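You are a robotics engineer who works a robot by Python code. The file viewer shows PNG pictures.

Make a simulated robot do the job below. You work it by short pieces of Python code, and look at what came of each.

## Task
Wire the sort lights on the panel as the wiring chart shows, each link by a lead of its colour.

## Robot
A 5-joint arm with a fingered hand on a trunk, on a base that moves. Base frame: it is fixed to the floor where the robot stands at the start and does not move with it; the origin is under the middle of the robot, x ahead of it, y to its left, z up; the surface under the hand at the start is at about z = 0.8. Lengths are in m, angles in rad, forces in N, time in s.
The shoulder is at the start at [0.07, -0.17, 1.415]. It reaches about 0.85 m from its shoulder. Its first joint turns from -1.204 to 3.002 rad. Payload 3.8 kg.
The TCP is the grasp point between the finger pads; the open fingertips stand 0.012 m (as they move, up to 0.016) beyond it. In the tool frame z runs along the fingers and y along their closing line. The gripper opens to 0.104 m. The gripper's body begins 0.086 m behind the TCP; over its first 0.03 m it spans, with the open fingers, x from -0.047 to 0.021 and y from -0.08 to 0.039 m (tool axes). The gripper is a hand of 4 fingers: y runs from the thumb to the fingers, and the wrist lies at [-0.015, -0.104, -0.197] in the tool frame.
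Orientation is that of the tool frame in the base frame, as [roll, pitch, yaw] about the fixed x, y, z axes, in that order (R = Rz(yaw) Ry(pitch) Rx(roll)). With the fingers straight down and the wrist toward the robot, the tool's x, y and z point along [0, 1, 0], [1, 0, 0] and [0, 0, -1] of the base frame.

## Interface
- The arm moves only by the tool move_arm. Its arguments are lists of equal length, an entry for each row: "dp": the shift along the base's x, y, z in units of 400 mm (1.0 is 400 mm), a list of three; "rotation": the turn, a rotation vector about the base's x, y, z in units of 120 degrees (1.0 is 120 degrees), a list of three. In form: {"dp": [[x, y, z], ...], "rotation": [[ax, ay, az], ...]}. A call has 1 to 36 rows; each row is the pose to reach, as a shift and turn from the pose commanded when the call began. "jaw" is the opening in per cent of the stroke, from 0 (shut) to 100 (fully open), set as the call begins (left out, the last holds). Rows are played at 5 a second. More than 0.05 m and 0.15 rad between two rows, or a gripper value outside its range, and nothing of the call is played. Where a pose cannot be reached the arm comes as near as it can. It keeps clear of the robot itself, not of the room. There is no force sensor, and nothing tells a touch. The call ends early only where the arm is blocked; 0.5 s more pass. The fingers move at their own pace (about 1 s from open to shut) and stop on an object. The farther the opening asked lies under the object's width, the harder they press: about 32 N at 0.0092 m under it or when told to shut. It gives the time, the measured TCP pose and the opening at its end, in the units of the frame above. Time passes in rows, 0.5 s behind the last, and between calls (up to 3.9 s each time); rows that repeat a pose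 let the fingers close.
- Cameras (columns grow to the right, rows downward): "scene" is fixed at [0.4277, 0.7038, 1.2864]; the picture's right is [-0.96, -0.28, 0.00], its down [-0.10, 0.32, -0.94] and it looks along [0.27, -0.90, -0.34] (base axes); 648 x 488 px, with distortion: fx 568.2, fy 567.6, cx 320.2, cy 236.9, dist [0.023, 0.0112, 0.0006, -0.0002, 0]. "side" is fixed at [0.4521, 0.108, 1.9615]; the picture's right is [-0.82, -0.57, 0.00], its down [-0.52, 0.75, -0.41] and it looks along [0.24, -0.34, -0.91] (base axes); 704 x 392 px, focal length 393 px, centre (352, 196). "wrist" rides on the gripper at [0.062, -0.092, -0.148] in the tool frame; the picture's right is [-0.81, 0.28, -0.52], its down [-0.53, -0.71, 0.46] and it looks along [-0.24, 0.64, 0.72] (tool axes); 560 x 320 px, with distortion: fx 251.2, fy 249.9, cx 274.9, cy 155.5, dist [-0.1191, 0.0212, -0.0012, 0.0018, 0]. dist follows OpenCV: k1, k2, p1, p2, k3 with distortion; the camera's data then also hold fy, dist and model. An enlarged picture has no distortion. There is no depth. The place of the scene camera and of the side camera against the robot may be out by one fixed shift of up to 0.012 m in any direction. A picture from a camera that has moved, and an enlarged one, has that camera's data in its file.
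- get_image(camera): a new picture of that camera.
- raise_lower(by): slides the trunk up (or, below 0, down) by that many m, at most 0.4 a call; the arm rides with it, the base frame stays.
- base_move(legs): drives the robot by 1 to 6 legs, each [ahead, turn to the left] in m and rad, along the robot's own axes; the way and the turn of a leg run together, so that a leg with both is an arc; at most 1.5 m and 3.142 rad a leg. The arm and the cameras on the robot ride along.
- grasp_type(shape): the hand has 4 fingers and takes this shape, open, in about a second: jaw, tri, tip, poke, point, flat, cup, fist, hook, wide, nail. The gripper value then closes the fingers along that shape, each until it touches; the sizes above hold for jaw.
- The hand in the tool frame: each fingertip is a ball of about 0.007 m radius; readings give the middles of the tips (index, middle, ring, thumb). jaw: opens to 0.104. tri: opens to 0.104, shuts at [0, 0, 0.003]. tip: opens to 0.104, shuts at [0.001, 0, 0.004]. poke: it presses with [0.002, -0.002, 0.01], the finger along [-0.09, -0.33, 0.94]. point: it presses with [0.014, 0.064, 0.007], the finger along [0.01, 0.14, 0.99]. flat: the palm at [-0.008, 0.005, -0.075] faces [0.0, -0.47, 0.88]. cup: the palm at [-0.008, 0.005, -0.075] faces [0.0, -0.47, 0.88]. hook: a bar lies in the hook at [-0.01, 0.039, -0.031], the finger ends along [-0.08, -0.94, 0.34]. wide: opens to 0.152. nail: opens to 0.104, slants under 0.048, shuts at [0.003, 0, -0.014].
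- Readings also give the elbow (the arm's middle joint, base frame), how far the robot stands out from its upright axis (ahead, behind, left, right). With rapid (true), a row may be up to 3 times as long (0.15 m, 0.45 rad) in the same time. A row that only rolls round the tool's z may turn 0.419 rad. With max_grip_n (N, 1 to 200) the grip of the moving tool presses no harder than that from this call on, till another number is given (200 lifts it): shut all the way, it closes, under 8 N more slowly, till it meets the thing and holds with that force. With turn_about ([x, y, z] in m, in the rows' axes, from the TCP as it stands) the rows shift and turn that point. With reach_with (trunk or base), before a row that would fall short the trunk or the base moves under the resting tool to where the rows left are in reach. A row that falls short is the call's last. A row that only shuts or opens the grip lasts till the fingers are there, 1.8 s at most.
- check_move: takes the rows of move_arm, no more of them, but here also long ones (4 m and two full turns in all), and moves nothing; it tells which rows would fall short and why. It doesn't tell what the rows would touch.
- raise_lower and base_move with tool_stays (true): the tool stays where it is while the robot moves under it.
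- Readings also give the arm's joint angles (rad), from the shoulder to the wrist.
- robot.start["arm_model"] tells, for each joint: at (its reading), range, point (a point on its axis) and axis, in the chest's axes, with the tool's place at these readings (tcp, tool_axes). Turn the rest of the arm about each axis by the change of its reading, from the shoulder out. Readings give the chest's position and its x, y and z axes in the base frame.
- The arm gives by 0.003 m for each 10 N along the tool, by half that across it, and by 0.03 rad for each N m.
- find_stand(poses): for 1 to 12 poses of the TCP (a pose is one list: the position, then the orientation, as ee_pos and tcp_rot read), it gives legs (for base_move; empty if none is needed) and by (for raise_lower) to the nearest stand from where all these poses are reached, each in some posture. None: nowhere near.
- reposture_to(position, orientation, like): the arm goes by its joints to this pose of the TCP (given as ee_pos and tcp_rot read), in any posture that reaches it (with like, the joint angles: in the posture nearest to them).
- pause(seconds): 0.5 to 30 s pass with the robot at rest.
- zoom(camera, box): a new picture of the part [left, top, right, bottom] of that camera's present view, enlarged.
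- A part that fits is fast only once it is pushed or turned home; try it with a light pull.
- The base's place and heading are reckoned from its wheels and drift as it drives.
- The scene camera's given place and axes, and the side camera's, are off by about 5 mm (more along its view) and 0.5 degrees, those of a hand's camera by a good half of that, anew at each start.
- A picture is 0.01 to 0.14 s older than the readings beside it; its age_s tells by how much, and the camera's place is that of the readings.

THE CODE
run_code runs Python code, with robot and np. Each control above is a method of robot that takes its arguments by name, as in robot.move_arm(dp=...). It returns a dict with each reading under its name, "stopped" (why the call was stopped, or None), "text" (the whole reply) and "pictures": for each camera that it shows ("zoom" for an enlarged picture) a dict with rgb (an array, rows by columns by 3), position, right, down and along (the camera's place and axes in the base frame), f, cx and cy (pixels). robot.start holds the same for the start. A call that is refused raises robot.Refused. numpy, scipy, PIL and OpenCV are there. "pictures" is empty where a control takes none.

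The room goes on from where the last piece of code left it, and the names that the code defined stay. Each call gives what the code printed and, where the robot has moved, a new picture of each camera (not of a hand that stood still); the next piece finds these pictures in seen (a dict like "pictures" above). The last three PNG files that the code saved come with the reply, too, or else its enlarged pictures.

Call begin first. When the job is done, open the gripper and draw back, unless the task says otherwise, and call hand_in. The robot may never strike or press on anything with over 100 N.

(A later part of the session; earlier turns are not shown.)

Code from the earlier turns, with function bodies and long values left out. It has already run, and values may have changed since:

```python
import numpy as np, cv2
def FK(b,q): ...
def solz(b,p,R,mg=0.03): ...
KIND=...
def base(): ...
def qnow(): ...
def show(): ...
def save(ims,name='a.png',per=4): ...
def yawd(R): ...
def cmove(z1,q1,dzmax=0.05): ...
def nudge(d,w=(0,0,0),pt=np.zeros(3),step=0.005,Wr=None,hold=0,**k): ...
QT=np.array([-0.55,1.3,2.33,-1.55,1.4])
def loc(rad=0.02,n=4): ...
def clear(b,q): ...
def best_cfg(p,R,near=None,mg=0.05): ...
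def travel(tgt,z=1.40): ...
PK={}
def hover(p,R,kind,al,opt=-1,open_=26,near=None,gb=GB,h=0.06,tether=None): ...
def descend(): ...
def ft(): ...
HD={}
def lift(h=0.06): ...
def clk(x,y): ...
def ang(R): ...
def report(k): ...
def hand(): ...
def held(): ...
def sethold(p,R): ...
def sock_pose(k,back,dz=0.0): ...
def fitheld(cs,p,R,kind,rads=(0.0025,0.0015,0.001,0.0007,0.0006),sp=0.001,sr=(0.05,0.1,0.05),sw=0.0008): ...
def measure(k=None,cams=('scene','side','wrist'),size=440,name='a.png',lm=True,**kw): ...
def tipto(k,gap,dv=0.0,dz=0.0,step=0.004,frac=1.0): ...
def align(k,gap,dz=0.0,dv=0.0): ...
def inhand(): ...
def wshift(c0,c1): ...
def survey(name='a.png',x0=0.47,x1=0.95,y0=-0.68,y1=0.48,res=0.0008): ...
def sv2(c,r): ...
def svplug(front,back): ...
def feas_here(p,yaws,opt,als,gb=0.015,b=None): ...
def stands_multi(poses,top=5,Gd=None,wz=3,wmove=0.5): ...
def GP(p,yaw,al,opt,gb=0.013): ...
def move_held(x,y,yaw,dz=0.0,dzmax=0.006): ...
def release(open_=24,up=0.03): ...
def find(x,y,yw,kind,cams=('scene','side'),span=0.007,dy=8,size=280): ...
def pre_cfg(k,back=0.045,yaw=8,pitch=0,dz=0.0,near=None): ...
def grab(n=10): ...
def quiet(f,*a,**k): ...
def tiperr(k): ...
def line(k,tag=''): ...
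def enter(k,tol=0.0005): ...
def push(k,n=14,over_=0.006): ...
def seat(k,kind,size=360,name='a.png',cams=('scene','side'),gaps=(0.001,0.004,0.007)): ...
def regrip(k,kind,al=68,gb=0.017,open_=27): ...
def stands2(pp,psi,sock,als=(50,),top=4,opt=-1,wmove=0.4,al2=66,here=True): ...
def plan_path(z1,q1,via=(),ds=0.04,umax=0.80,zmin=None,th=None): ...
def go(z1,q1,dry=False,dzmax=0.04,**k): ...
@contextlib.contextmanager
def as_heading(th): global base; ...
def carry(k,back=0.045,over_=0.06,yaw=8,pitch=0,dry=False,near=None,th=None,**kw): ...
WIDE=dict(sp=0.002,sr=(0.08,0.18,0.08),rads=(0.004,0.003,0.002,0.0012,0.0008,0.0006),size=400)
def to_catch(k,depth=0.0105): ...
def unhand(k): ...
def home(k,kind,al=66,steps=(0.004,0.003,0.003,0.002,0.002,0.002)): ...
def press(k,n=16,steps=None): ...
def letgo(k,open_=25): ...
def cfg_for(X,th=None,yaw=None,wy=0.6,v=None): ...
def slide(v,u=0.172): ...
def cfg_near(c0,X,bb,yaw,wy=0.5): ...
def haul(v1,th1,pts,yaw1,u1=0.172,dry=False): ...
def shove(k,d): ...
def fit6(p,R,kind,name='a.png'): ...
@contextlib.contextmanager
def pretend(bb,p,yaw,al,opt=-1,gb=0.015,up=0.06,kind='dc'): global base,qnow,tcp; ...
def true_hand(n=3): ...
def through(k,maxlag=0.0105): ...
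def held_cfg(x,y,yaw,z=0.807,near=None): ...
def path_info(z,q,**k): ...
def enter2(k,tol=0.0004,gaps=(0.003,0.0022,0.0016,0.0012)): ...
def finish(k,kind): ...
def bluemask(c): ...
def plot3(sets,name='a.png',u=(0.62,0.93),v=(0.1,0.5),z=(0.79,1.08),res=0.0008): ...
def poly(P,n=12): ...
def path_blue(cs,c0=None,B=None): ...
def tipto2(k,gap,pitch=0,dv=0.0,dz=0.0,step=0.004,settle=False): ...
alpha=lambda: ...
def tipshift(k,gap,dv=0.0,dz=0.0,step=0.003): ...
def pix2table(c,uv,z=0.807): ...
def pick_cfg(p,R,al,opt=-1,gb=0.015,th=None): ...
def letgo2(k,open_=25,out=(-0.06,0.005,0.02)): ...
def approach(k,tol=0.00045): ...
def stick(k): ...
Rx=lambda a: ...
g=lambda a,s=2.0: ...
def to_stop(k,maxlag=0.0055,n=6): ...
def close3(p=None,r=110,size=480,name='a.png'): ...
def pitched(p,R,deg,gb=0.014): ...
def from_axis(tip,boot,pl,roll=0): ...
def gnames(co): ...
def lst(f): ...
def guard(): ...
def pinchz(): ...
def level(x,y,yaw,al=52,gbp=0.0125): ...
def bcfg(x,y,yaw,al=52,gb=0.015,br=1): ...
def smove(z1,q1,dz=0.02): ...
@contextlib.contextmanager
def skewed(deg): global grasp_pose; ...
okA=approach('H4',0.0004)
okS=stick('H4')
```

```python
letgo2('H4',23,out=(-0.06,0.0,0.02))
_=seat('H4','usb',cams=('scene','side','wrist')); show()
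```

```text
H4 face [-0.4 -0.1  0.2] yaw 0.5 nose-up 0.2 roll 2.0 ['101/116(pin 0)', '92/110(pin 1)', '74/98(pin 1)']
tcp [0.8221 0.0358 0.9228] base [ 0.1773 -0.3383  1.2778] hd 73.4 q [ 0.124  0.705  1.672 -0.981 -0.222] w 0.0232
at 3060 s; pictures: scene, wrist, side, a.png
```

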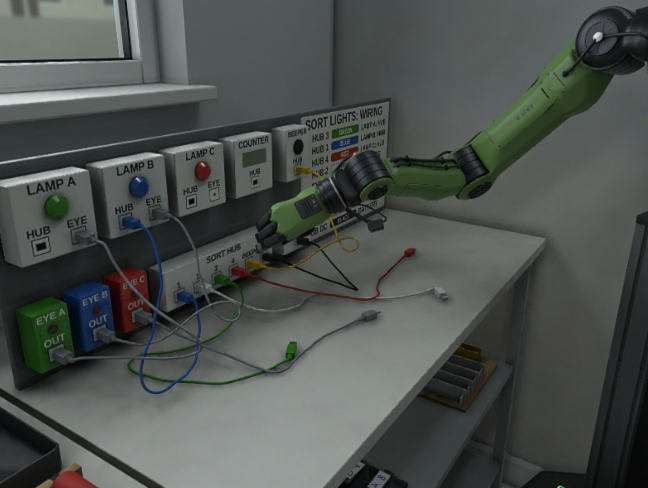

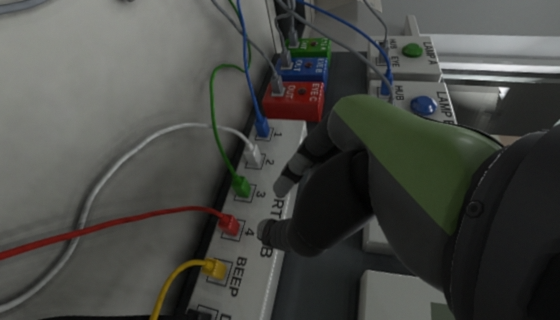

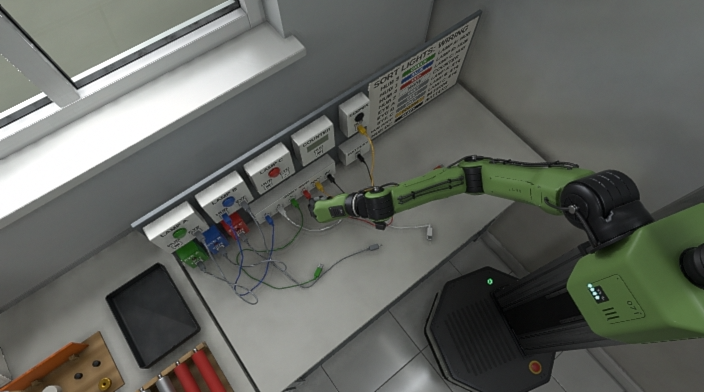

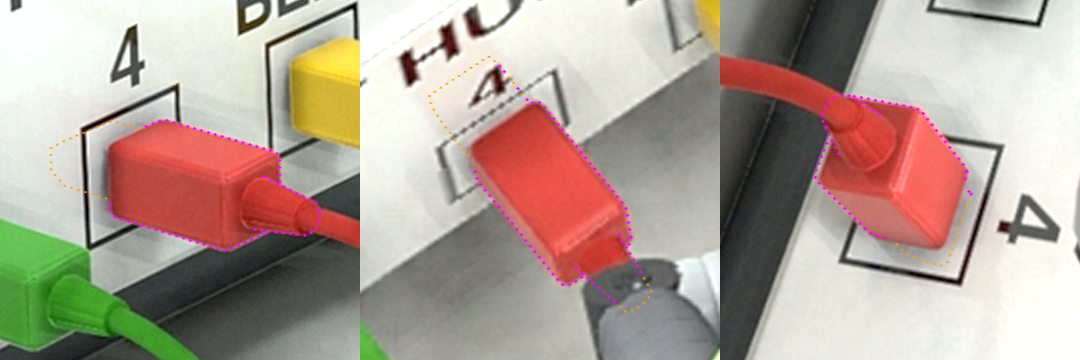

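```python
assert go(1.42,QT,via=[(0.76,0.02,1.02)])
loc(0.01)
allims=[]
for k_ in ('H1','H2','H3','H4','HBEEP','HDC','BAT','BEEPER'):
    ims=seat(k_,KIND[k_],size=300,cams=('scene','side'),name='t.png'); allims+=ims[:1]
save(allims,'a.png',4)
survey('b.png',0.47,0.95,-0.68,0.48,0.0008)
```

```text
loc (15, 15, 0.03) shift [-0.4 -0.1 -0.3] [-0.1  -0.11 -0.07]
H1 face [-0.4 -0.5 -0.1] yaw -0.4 nose-up 0.0 roll 0.4 ['102/112(pin 3)', '106/135(pin 3)']
H2 face [-0.6  0.2  0.3] yaw 1.3 nose-up 1.3 roll 0.0 ['92/101(pin 1)', '78/120(pin 0)']
H3 face [-0.4 -0.6 -0.4] yaw -0.6 nose-up 1.2 roll -4.0 ['106/123(pin 8)', '93/134(pin 0)']
H4 face [-0.4 -0.1  0.2] yaw 0.5 nose-up 0.2 roll 2.1 ['99/114(pin 0)', '111/128(pin 1)']
HBEEP face [-0.5  0.2  0.2] yaw 0.7 nose-up 0.2 roll 2.3 ['103/118(pin 0)', '106/123(pin 0)']
HDC face [-0.3  0.2  0. ] yaw 0.0 nose-up -0.7 roll 1.9 ['93/117(pin 0)', '119/124(pin 0)']
BAT face [-0.3  0.2 -0. ] yaw -0.1 nose-up 0.1 roll -10.5 ['111/119(pin 0)', '105/122(pin 0)']
BEEPER face [-0.2  0.  -0.1] yaw 0.2 nose-up 0.3 roll 2.9 ['107/123(pin 0)', '108/124(pin 0)']
at 3078 s; pictures: scene, wrist, side, t.png, a.png, b.png
```

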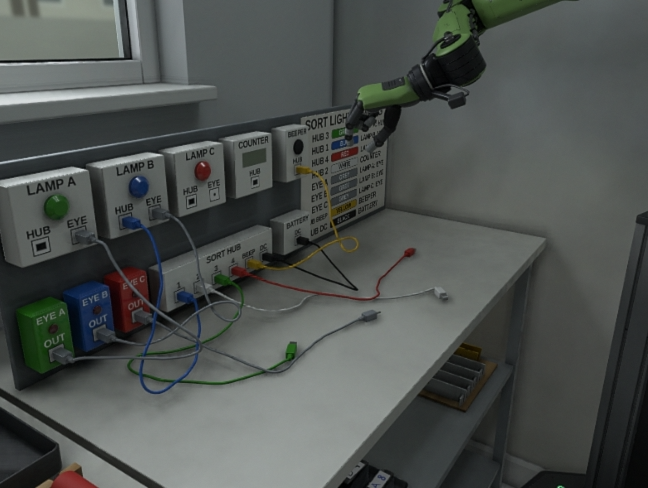

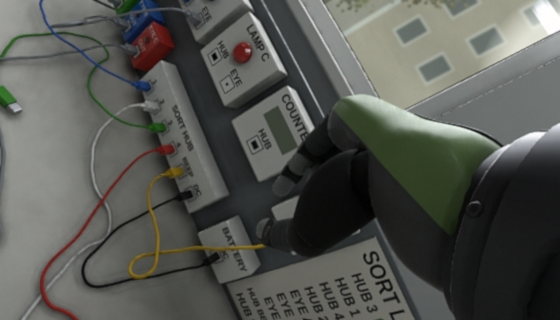

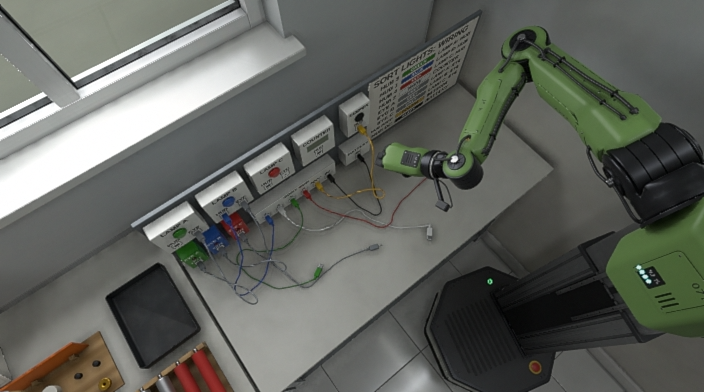

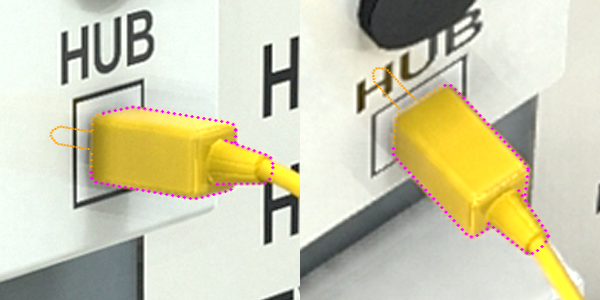

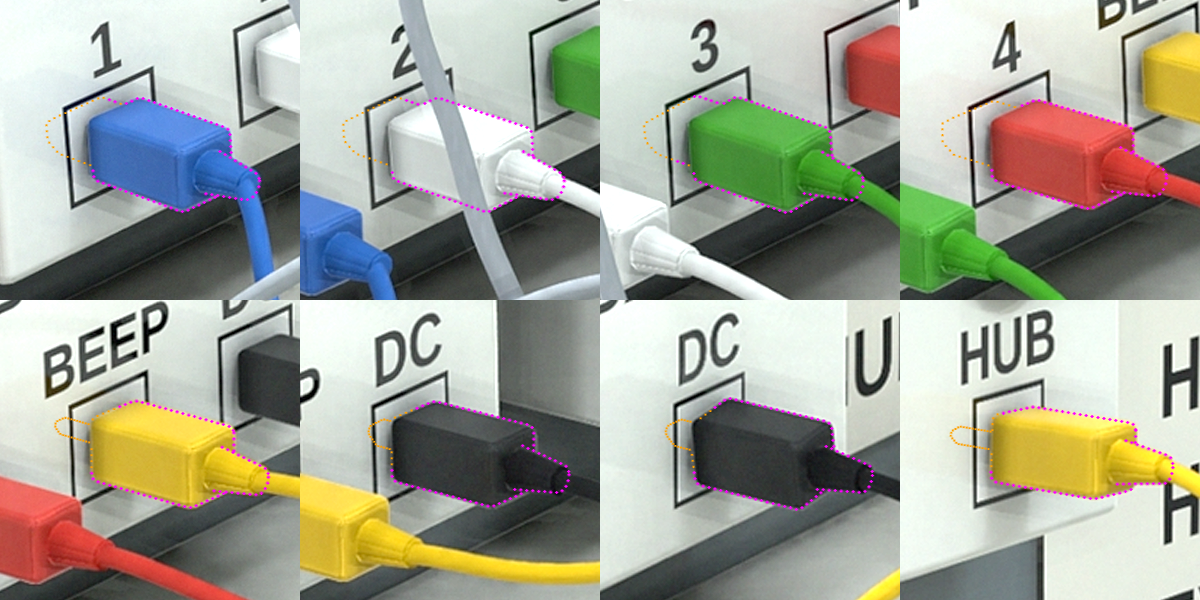

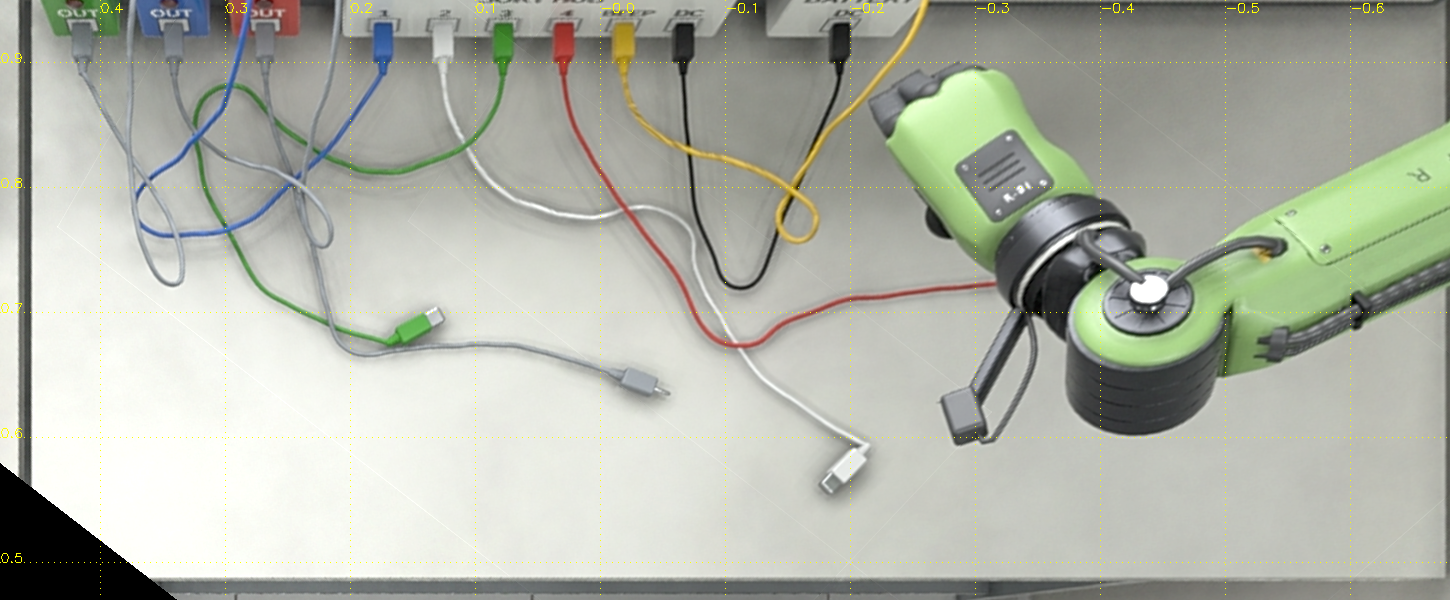

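```python
r_=svplug((657,386),(623,377)); print(r_)
p,R,ims=find(r_[0],r_[1],r_[2],'jack',cams=('scene','side'),span=0.008,dy=10) if len(r_)==3 else find(r_[0][0],r_[0][1],r_[1],'jack')
save(ims,'a.png',3); g2,Rg2=p,R
stands2(g2,np.radians(yawd(Rg2)),'LC_eye',als=(50,),top=5)
stands_multi([[GP(g2,yawd(Rg2),51,-1,0.017)]],top=6)
```

```text
(np.float64(0.6412), np.float64(-0.045600000000000085), np.float64(-104.8264799703554))
plug [ 0.6393 -0.043   0.807 ] -111.4 [0.78, 0.47]
2.40 al 50 at 0.175 -0.21 pick 95 z 1.42 q [ 0.07  0.53  0.79 -1.81  1.41] | plug 65 z 1.27 q [-0.78  2.11  1.75 -0.51  1.27] drift 0.8 | z2 1.18
2.46 al 50 at 0.130 -0.15 pick 90 z 1.41 q [-0.    0.58  0.85 -1.76  1.35] | plug 55 z 1.20 q [-0.7   2.28  1.64 -0.25  1.31] drift 1.3 | z2 1.12
2.50 al 50 at 0.175 -0.18 pick 95 z 1.44 q [ 0.05  0.51  0.71 -1.7   1.43] | plug 60 z 1.25 q [-0.74  2.19  1.79 -0.48  1.28] drift 0.8 | z2 1.16
2.62 al 50 at 0.175 -0.27 pick 100 z 1.41 q [ 0.23  0.57  0.55 -1.75  1.38] | plug 70 z 1.28 q [-0.88  2.18  1.64 -0.5   1.41] drift 0.8 | z2 1.20
2.65 al 50 at 0.175 -0.12 pick 90 z 1.43 q [-0.12  0.51  0.98 -1.79  1.44] | plug 55 z 1.24 q [-0.66  2.12  1.86 -0.44  1.15] drift 1.0 | z2 1.15
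0.37 stand 0.14 -0.12 90 [['1.43a m0.29 e0.83']]
0.38 stand 0.10 -0.09 85 [['1.39a m0.25 e0.95']]
0.39 stand 0.10 -0.06 85 [['1.42a m0.35 e0.87']]
0.40 stand 0.10 0.00 80 [['1.41a m0.33 e1.03']]
0.42 stand 0.10 0.06 75 [['1.40a m0.34 e1.16']]
0.43 stand 0.14 0.03 80 [['1.42a m0.32 e1.14']]
at 3078 s; pictures: a.png
```

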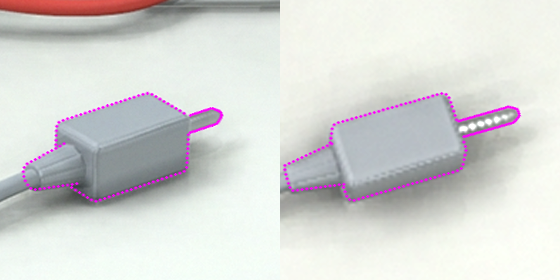

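```python
travel((0.175,-0.21,95),1.44)
gp_,gR_=GP(g2,yawd(Rg2),52,-1,0.018)[:2]
print([(round(s_[0],3),s_[1].round(2),s_[2]) for s_ in solz(base()[:3],gp_,gR_,0.04)])
z,q=pick_cfg(g2,Rg2,52,-1,0.018); print(z,q)
go(min(z+0.06,1.48),q,dry=True)
```

```text
legs [[0.0, 0.306], [0.128, 0.0], [0.0, 0.073]]
loc (10, 10, 0.04) shift [-0.3  2.4 -0.7] [-0.12 -0.13  0.09]
loc (9, 9, 0.03) shift [ 0.1 -0.3 -0.7] [-0.11 -0.13  0.05]
tcp [0.6056 0.1958 1.1157] base [ 0.1757 -0.2067  1.4361] hd 95.0 q [-0.548  1.299  2.327 -1.548  1.398] w 0.0232
[(1.405, array([ 0.07,  0.54,  0.81, -1.85,  1.38]), 0)]
1.4049093200033682 [ 0.072   0.5423  0.8102 -1.8542  1.3778]
clear 0.062
[[ 0.61  0.62  0.62  0.63  0.63  0.63  0.64  0.64  0.65]
 [ 0.17  0.15  0.12  0.1   0.07  0.05  0.02  0.   -0.02]
 [ 1.09  1.06  1.03  1.01  0.98  0.95  0.93  0.9   0.87]]
lean [22, 19, 18, 20, 27, 35, 43, 48, 52]
at 3084 s; pictures: scene, wrist, side, 5775_zoom.png, 5776_zoom.png, 5777_zoom.png
```

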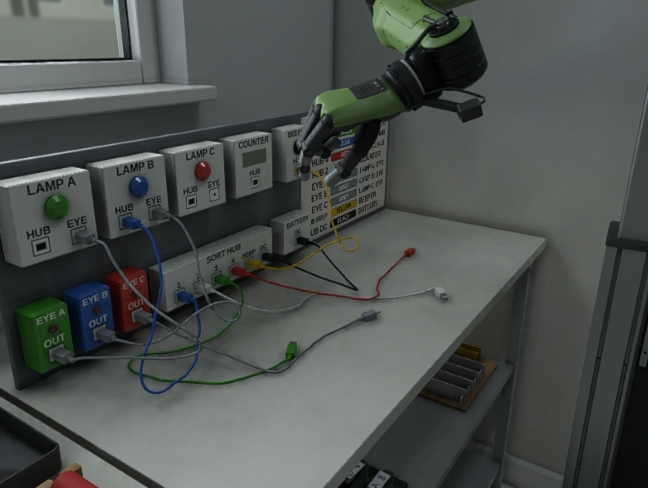

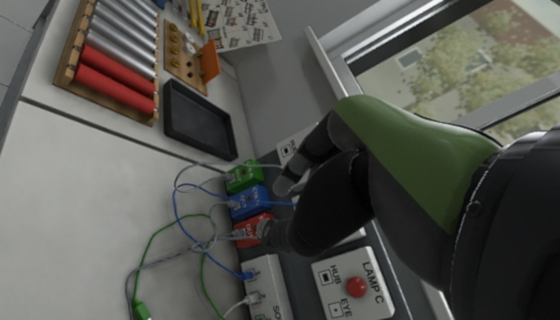

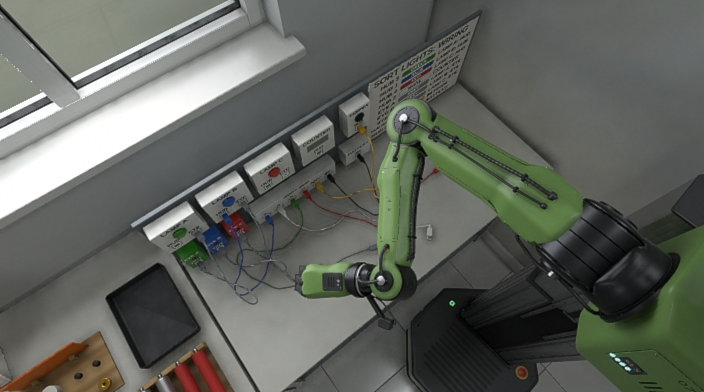

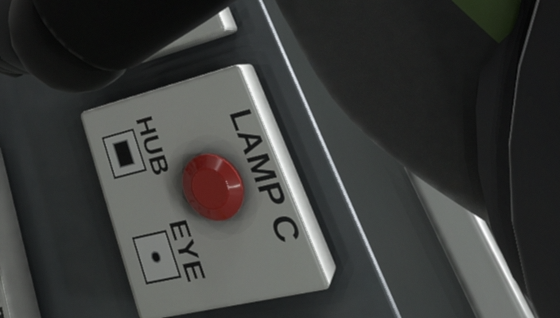

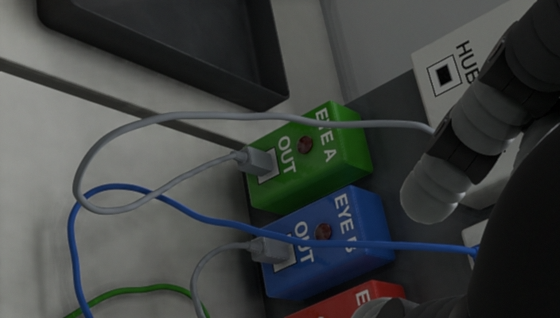

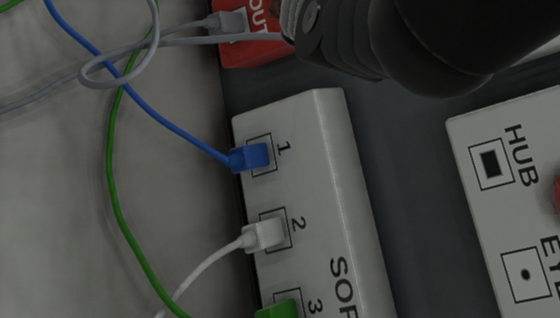

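```python
save(hover(g2,Rg2,'jack',52,gb=0.018),'a.png',3); show()
```

```text
pick cfg 1.405 [ 0.072   0.5423  0.8102 -1.8542  1.3778] [0.021 0.247 0.13  0.088]
landmarks (7, 7, 0.02) [-1.7  1.5 -0.3]
off [-1.3757  0.8954 -0.2736] [0.81] (array([-0.2, -1.8, -0.2]), array([-0.2 ,  0.02, -0.09]))
tcp [ 0.6465 -0.0259  0.8335] base [ 0.1756 -0.2087  1.4265] hd 95.0 q [ 0.075  0.543  0.805 -1.855  1.375] w 0.026
at 3102 s; pictures: scene, wrist, side, a.png
```

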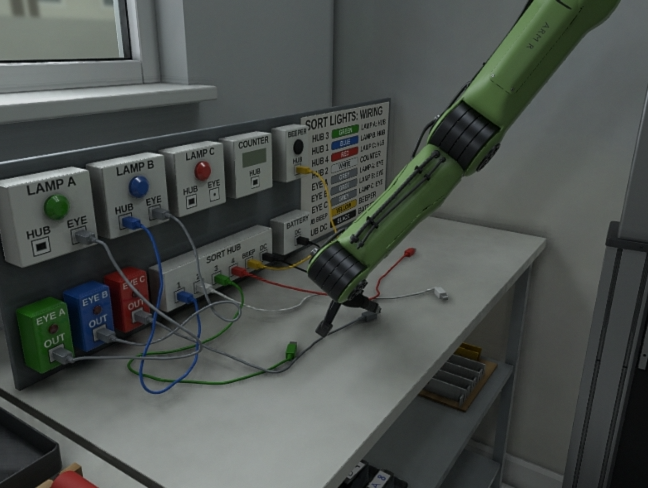

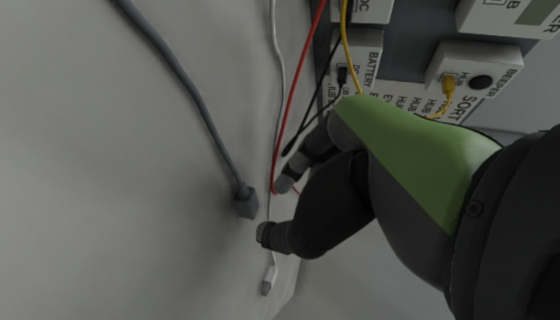

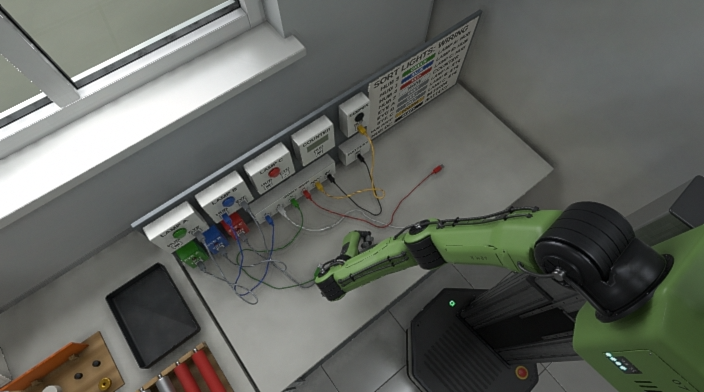

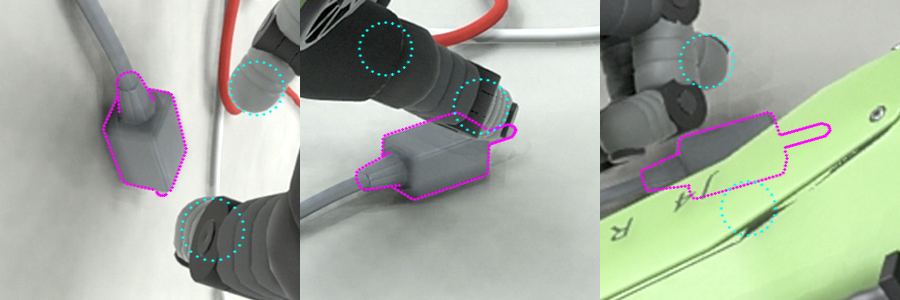

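```python
PK['gp']=PK['gp']-np.array([0,0,0.0005])
descend(); grab(12); lift(0.06); show()
measure(None,**WIDE); print(inhand())
for th in (60,63,65,68):
    with as_heading(th):
        try: print(th,pre_cfg('LC_eye',0.045,6,3,near=np.array([-0.7,2.1,1.8,-0.5,1.2])),pre_cfg('LC_eye',0.0,0,0,near=np.array([-0.7,2.1,1.8,-0.5,1.2])))
        except Exception as e: print(th,'x',e)
QB=np.array([-0.7,2.1,1.8,-0.5,1.2])
VIA=[(0.65,0.0,0.97),(0.72,0.05,1.03)]
carry('LC_eye',back=0.045,over_=0.01,yaw=6,pitch=3,dry=True,th=64,via=VIA,near=QB)
```

```text
down (array([0.1, 0.5, 0.2]), array([-0.34, -0.  , -0.12]))
w 10.8 index [1.3 9.7 4.4] thumb [ -0.3 -14.1   2.6]
tcp [ 0.6491 -0.0254  0.8723] base [ 0.1751 -0.2083  1.4638] hd 95.0 q [ 0.073  0.545  0.806 -1.855  1.375] w 0.0107
landmarks (12, 12, 0.04) off [-2.9  0.9 -0. ] [-0.1   0.28 -0.16]
moved in hand [-0.1  2.2 -0.8] [ 0.5  2.2 -0. ] ['103/112(pin 41)', '53/72(pin 0)', '79/86(pin 0)'] wrist off [-0.5  0.1 -0.8]
P [-7.4 -0.7 18.1]  yaw 0.1 nose-up -0.0 roll -2.3
60 (1.1807518299662654, array([-0.5638,  2.1739,  1.9742, -0.6028,  1.1202])) (1.2006189864650503, array([-0.7012,  2.2715,  1.7841, -0.5256,  1.3215]))
63 (1.2099491548165493, array([-0.5524,  2.0007,  1.9794, -0.6411,  0.9714])) (1.2227089106730824, array([-0.6885,  2.1368,  1.7935, -0.56  ,  1.2148]))
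65 (1.2309247003041697, array([-0.5335,  1.8688,  1.9749, -0.6579,  0.854 ])) (1.2376103225601127, array([-0.6729,  2.0398,  1.7952, -0.5776,  1.1351]))
68 (1.2706146157398737, array([-0.4791,  1.6203,  1.9465, -0.6654,  0.6227])) (1.2618572679455902, array([-0.6363,  1.8783,  1.7889, -0.596 ,  0.9964]))
pre 1.22 [-0.5443  1.9369  1.9781 -0.6504  0.9151]
clear 0.041
[[ 0.65  0.65  0.65  0.65  0.66  0.68  0.69  0.71  0.73  0.75  0.78  0.8   0.82  0.85]
 [-0.02 -0.01 -0.01 -0.    0.01  0.02  0.03  0.04  0.05  0.06  0.06  0.07  0.07  0.08]
 [ 0.89  0.92  0.94  0.96  0.98  0.99  1.01  1.02  1.03  1.03  1.03  1.03  1.03  1.03]]
lean [50, 49, 42, 32, 21, 17, 20, 25, 30, 35, 39, 44, 50, 55]
at 3108 s; pictures: scene, wrist, side, a.png
```

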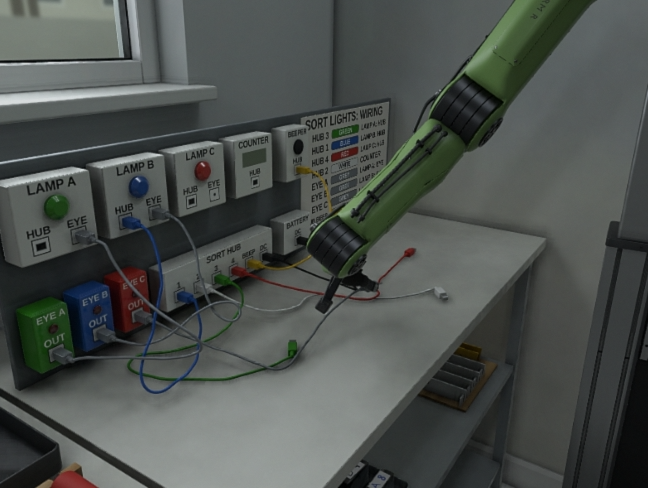

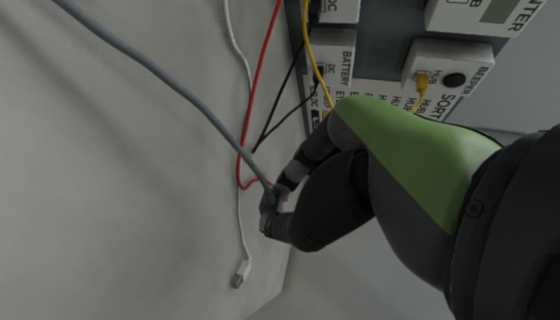

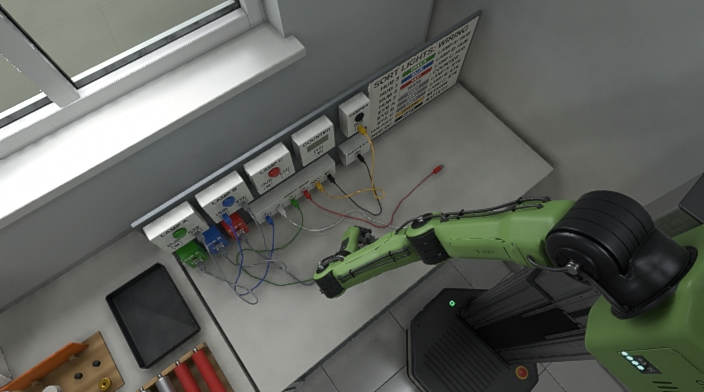

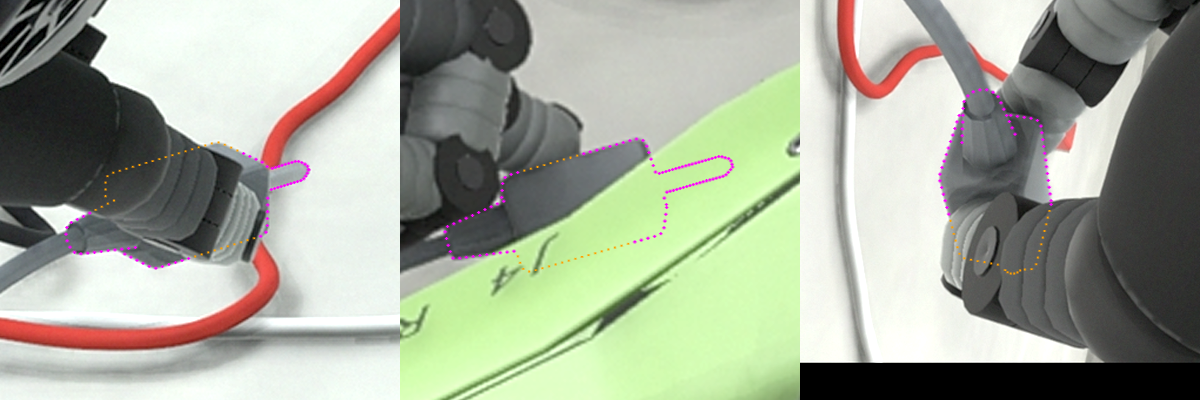

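```python
carry('LC_eye',back=0.045,over_=0.01,yaw=6,pitch=3,th=62,via=VIA,near=QB)
show(); measure('LC_eye',**WIDE); print(alpha(),inhand())
```

```text
pre 1.2 [-0.5582  2.0611  1.979  -0.63    1.0239]
loc (11, 11, 0.03) shift [ 0.2 -1.5 -0.1] [ 0.01 -0.22 -0.15]
tcp [0.8434 0.0774 1.0231] base [ 0.1745 -0.2076  1.1994] hd 61.8 q [-0.559  2.072  1.988 -0.634  1.026] w 0.0095
landmarks (17, 17, 0.04) off [-0.3 -0.7 -0.7] [-0.09 -0.1  -0.11]
moved in hand [ 0.2 -0.6  1. ] [ 3.  -3.1 -1.5] ['100/133(pin 41)', '71/97(pin 48)', '72/80(pin 0)'] wrist off [ 0.3 -0.2  0.2]
tip-socket (u,v,z) mm [-30.5  -0.2   4.2] face [-44.4  -1.3   2.6] yaw 4.7 nose-up 6.9 roll 2.5
55.49521045756539 P [-8.3 -1.3 17.7]  yaw -1.5 nose-up 3.4 roll 0.3
at 3151 s; pictures: scene, wrist, side, a.png
```

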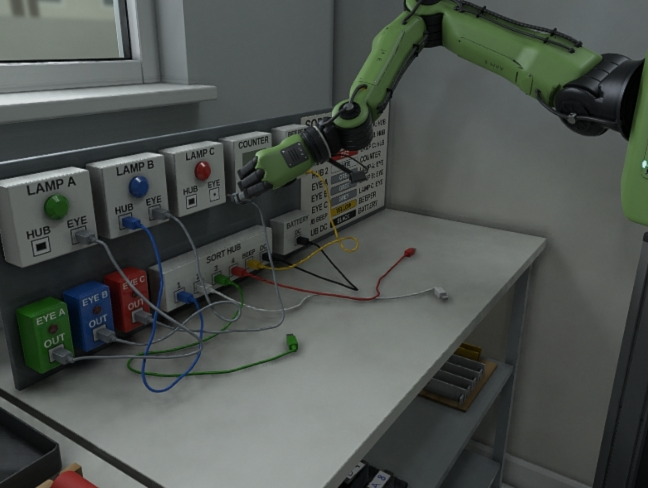

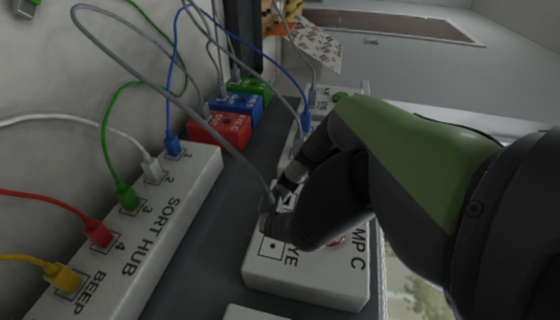

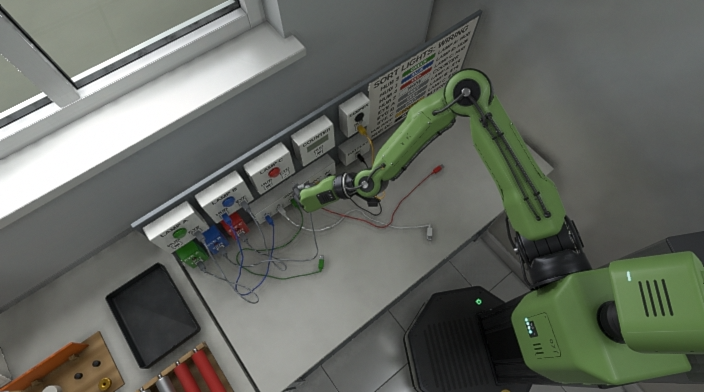

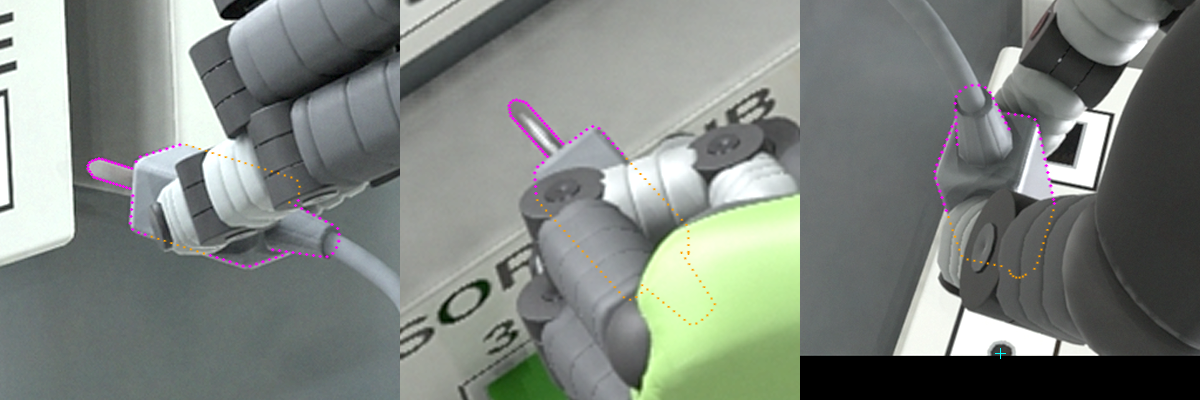

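```python
okA=approach('LC_eye',0.0004); print(okA); show(); print(alpha())
```

```text
aligned tip [-13.2  -1.9  -0.8] face -27.2 yaw -1.6 nose-up 0.4 roll 0.3 | [-0.7 -0.3 -0.6] [-0.4 -0.4 -1.9] ['100/114(pin 38)', '46/46(pin 46)', '64/85(pin 0)']  LM
8 tip [-8.   0.3 -0.2] face -22.0 yaw -0.1 nose-up -0.1 roll -1.2 | [0.1 0.1 0.1] [-0.6 -0.  -0. ] ['95/117(pin 35)', '37/44(pin 37)', '76/86(pin 0)']  LM
near tip [-4.6  0.6  1.4] face -18.6 yaw -0.0 nose-up -0.0 roll -1.8 | [-0.   0.1  0.1] [-0.6 -0.   0.1] ['90/114(pin 33)', '39/42(pin 39)', '78/86(pin 0)']  LM
near tip [-3.8 -0.3  0.1] face -17.8 yaw -0.0 nose-up -0.1 roll -2.1 | [ 0.  0. -0.] [-0.2  0.1  0.1] ['98/118(pin 35)', '35/41(pin 35)', '75/85(pin 0)']  LM
True
tcp [0.87  0.079 1.022] base [ 0.1757 -0.2084  1.2412] hd 61.8 q [-0.73   2.201  1.798 -0.469  1.264] w 0.0093
47.788801331895556
at 3162 s; pictures: scene, wrist, side, a.png
```

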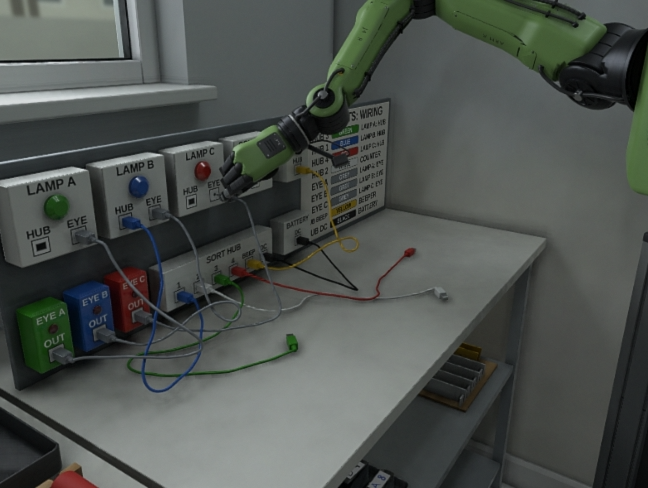

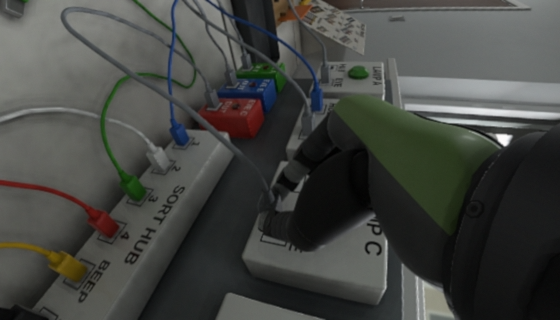

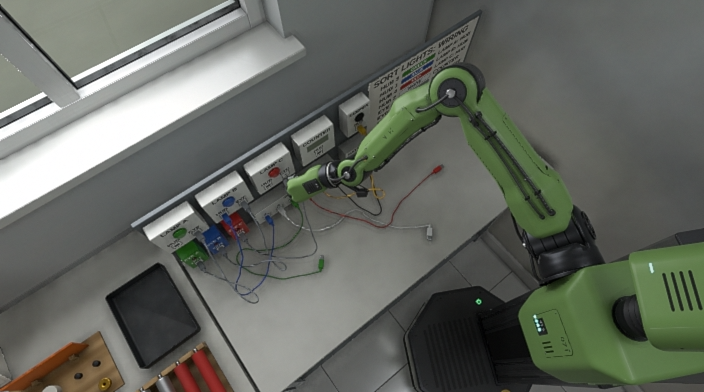

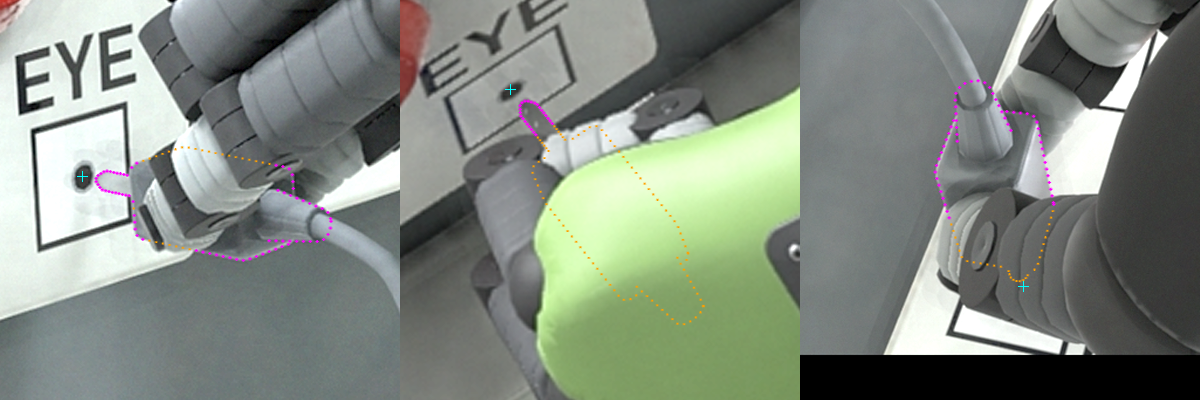

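```python
okS=stick('LC_eye'); print(okS)
if okS: to_stop('LC_eye',0.0055)
show()
```

```text
entered tip [ 2.6 -0.4 -0.1] face -11.4 yaw -0.8 nose-up -1.2 roll -1.7 | [ 0.  -0.8  0.2] [ 0.7  0.9 -0.6] ['59/69(pin 0)', '1/6(pin 1)', '78/86(pin 0)']  LM
w 9.3 index [ 1.1 10.2  3.9] thumb [  1.2 -14.4   2.3]
True
cmd 6.5 tip [ 3.6 -0.1 -0. ] face -10.4 yaw 1.6 nose-up 0.5 roll -1.4 | [-0.3  0.6  0.6] [ 0.5 -1.9  2.3] ['60/69(pin 0)', '0/0(pin 0)', '77/83(pin 0)']  LM
    w 9.3 index [ 1.1 10.2  3.9] thumb [  1.2 -14.4   2.3]
cmd 8.5 tip [6.1 0.2 0. ] face -7.9 yaw 1.7 nose-up -0.8 roll -0.7 | [ 0.   0.  -0.3] [0.6 1.3 0.1] ['63/70(pin 0)', '0/0(pin 0)', '76/82(pin 0)']  LM
    w 9.3 index [ 1.1 10.2  3.9] thumb [  1.2 -14.4   2.3]
cmd 10.5 tip [7.2 0.2 0.1] face -6.8 yaw 0.8 nose-up -0.5 roll -0.3 | [-0.3 -0.2  0.1] [ 0.6 -0.4 -0.8] ['60/71(pin 0)', '0/0(pin 0)', '69/84(pin 0)']  LM
    w 9.4 index [ 1.1 10.2  3.9] thumb [  1.2 -14.4   2.3]
cmd 12.5 tip [7.5 0.1 0.1] face -6.5 yaw -0.5 nose-up -0.9 roll 0.8 | [-0.4 -0.4 -0.2] [ 1.1  0.3 -1.3] ['59/68(pin 0)', '0/0(pin 0)', '75/83(pin 0)']  LM
    w 9.7 index [ 1.1 10.2  3.9] thumb [  2.1 -13.5   3.2]
cmd 14.5 tip [8.1 0.1 0.1] face -5.9 yaw -1.2 nose-up -0.1 roll -0.7 | [-0.3  0.1  0. ] [-1.3 -0.8 -0.7] ['61/69(pin 0)', '0/0(pin 0)', '79/86(pin 0)']  LM
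    w 10.0 index [1.6 9.6 4.4] thumb [  2.1 -13.5   3.2]
tcp [0.885  0.0796 1.0221] base [ 0.1738 -0.2085  1.2415] hd 61.8 q [-0.757  2.224  1.724 -0.401  1.295] w 0.01
at 3167 s; pictures: scene, wrist, side, a.png
```

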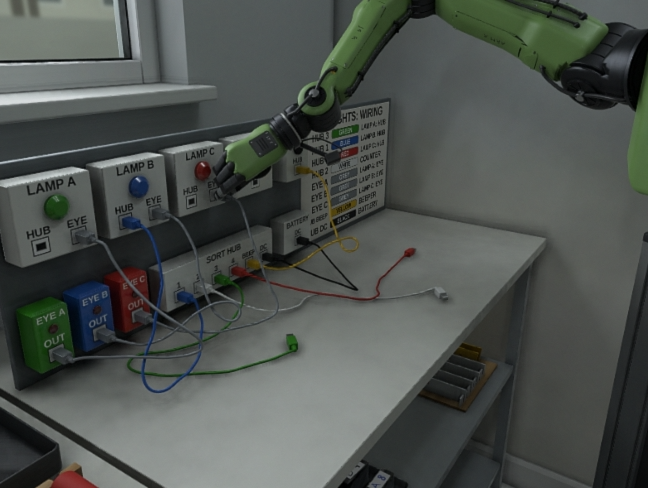

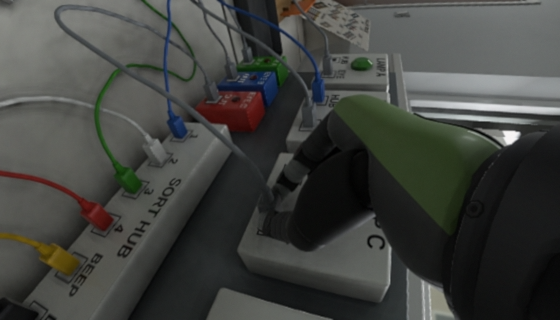

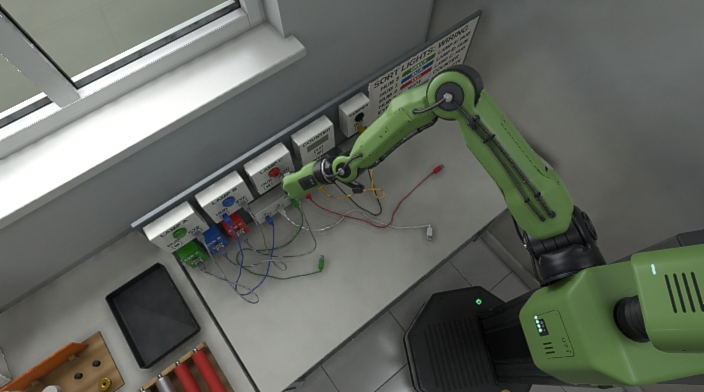

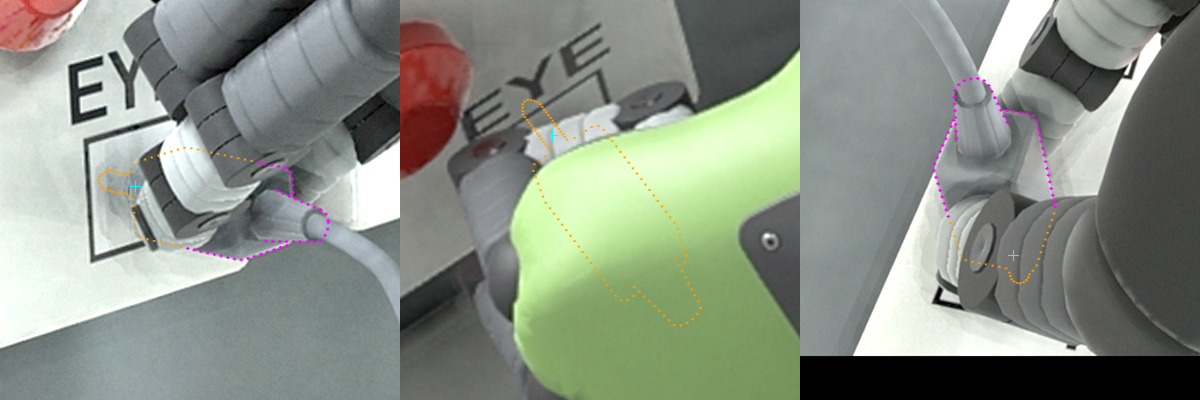

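```python
nudge(np.array([-0.002,0,0]),pt=HD['P'],step=0.002)
unhand('LC_eye')
_=seat('LC_eye','jack',cams=('scene','wrist'))
lst(regrip); lst(home); lst(best_cfg)
```

```text
LC_eye face [-5.5 -0.2 -0.3] yaw 0.2 nose-up 1.2 roll -1.9 ['96/109(pin 0)', '91/107(pin 0)']

3: HD 'seat' binary_subscr unpack_sequence p, R np array + NULL|self p 0 binary_subscr SP k binary_subscr 1 binary_subscr SP k binary_subscr 2 binary_subscr build_list call =>p grasp_pose + NULL p 0 np radians + NULL|self al call -1 gb 0.0 call unpack_sequence gp, gR HD 'off' binary_subscr =>off 
4: best_cfg + NULL gp, off - gR qnow + NULL call call unpack_sequence z, q print + NULL 'regrip cfg' round + NULL z 3 call q armclear + NULL np r_ base + NULL call None 3 binary_slice z build_tuple binary_subscr q call 'drift %.1f' drift + NULL np r_ base + NULL call None 3 binary_slice z build_tuple binary_subscr gp, off - gR int + NULL q 1 binary_subscr np pi 2 / > call call % call pop_top 
5: jaw + NULL open_ call pop_top cmove + NULL z 0.028 + q 0.015 call pop_top 
6: true_hand + NULL call =>t 
7: t to L1 t 2 binary_subscr 0 binary_subscr 3 bool(>=) to L1 t 0 binary_subscr =>off print + NULL 'landmarks' t 2 binary_subscr np round + NULL|self off 1000.0 * 1 call call pop_top 
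8: PK update + NULL|self p np eye + NULL|self 3 call kind, gp gR, al off ('p', 'R', 'kind', 'gp', 'gR', 'al', 'off') call_kw pop_top descend + NULL call pop_top None

9: regrip + NULL k, kind al call pop_top ('side', 'wrist') LOOSE 'cams' store_subscr 
10: press + NULL k, steps ('steps',) call_kw pop_top 
11: LOOSE pop + NULL|self 'cams' call pop_top 
12: tiperr + NULL k call 0 binary_subscr DIM kind binary_subscr 'pl' binary_subscr 0.002 - > return_value 
None: push_exc_info 
11: LOOSE pop + NULL|self 'cams' call pop_top reraise 
None: copy pop_except reraise
p R near b 
10: base + NULL call None 3 binary_slice b solz + NULL b p R mg call get_iter x swap build_list swap get_iter to L5 x, x 3 binary_subscr 2 binary_subscr 0.88 bool(>) to L2 to L1 x 0 binary_subscr 0.93 bool(>) to L3 to L1 clear + NULL np r_ b x 0 binary_subscr build_tuple binary_subscr x 1 binary_subscr call -0.001 bool(>) to L4 to L1 x list_append to L1 end_for pop_top =>s =>x 
11: s to_bool to L6 RuntimeError + NULL 'no solution' call raise_varargs 
12: near to L7 min + NULL s R b p build_tuple <code object <lambda> at 0x7f74008031b0, file "<string>", line 12> make_function closure ('key',) call_kw None 2 binary_slice return_value 
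13: min + NULL s near build_tuple <code object <lambda> at 0x7f74008033f0, file "<string>", line 13> make_function closure ('key',) call_kw None 2 binary_slice return_value 
None: swap pop_top 
10: swap =>x reraise
at 3171 s; pictures: scene, wrist, side, a.png
```

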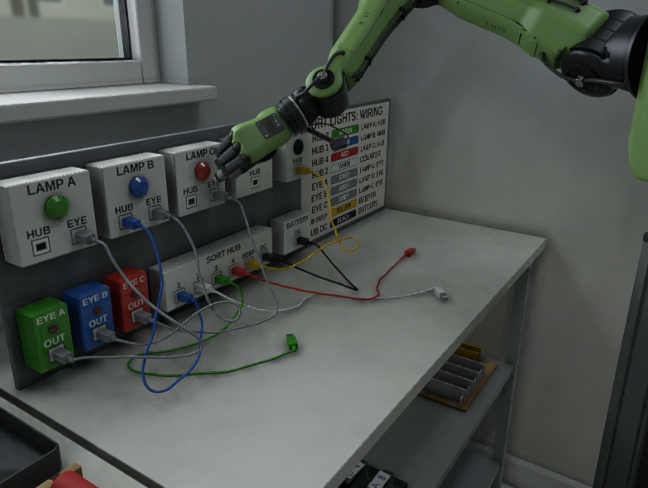

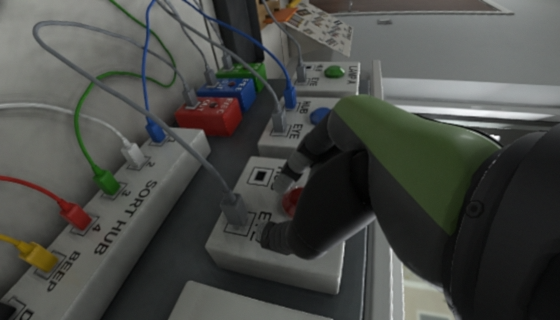

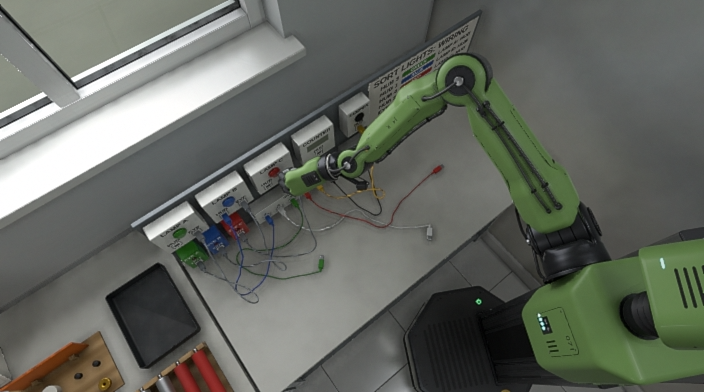

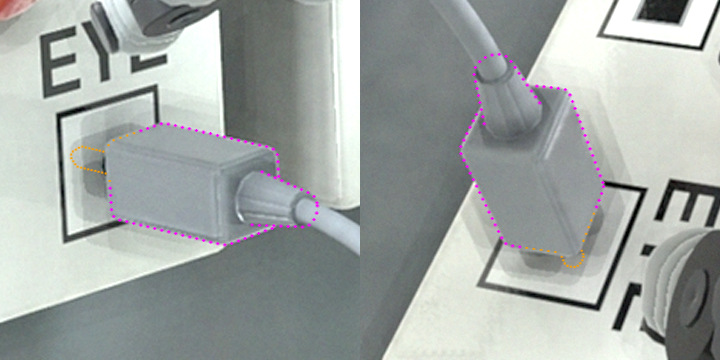

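```python
_cmove0=cmove
def cmove(z1,q1,dzmax=0.05):
    b_,q_=base(),qnow(); q1=np.array(q1); pa_=FK(b_,q_)[0]; pb_=FK(np.r_[b_[:3],z1],q1)[0]
    dev=0;cls=[]
    for s_ in np.linspace(0,1,13):
        bb=np.r_[b_[:3],b_[3]+(z1-b_[3])*s_]; qq_=q_+(q1-q_)*s_
        dev=max(dev,np.linalg.norm(FK(bb,qq_)[0]-(pa_+(pb_-pa_)*s_))); cls.append(clear(bb,qq_))
    if dev>0.025 or min(cls)<min(cls[0],cls[-1],0.006)-0.002 or cls[-1]<-0.002:
        raise RuntimeError('cmove refused: dev %.3f clear %s'%(dev,np.round(cls,3)))
    r_=_cmove0(z1,q1,dzmax)
    if r_ is False: raise RuntimeError('cmove stopped')
    return r_
print(home('LC_eye','jack')); show()
```

```text
regrip cfg 1.168 [-0.6484  2.2143  1.9263 -0.8213  1.0927] [0.02  0.246 0.157 0.14 ] drift 0.6
landmarks (17, 17, 0.03) [-0.5 -0.8 -0.3]
down (array([-0.8,  1.5, -2.4]), array([-0.04, -0.06, -0.21]))
w 9.2 index [ 1.4 10.9  3.7] thumb [  0.7 -13.5   2.7]
held tip [12.4  0.4 -0.5] face -1.6 yaw 0.7 nose-up -3.2 roll 0.6 | [ 1.8  1.2 -1.5] [0.6 3.4 0.8] ['13/31(pin 0)', '37/53(pin 0)']  LM
face/lag -0.8/4.2 -0.7/7.1 -1.2/10.6 -1.6/13.0 -2.1/15.5 -2.3/17.7
end tip [11.7  0.5 -0.2] face -2.3 yaw 2.6 nose-up -0.9 roll -3.9 | [-1.  -0.4  0.1] [ 0.7 -0.3  0. ] ['14/22(pin 0)', '32/49(pin 0)']  LM
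w 10.5 index [ 0.6 10.9  3.2] thumb [  1.2 -13.6   2.8]
False
tcp [0.8873 0.0806 1.0165] base [ 0.1689 -0.2076  1.1687] hd 61.8 q [-0.682  2.239  1.876 -0.784  1.131] w 0.0105
at 3191 s; pictures: scene, wrist, side, a.png
```

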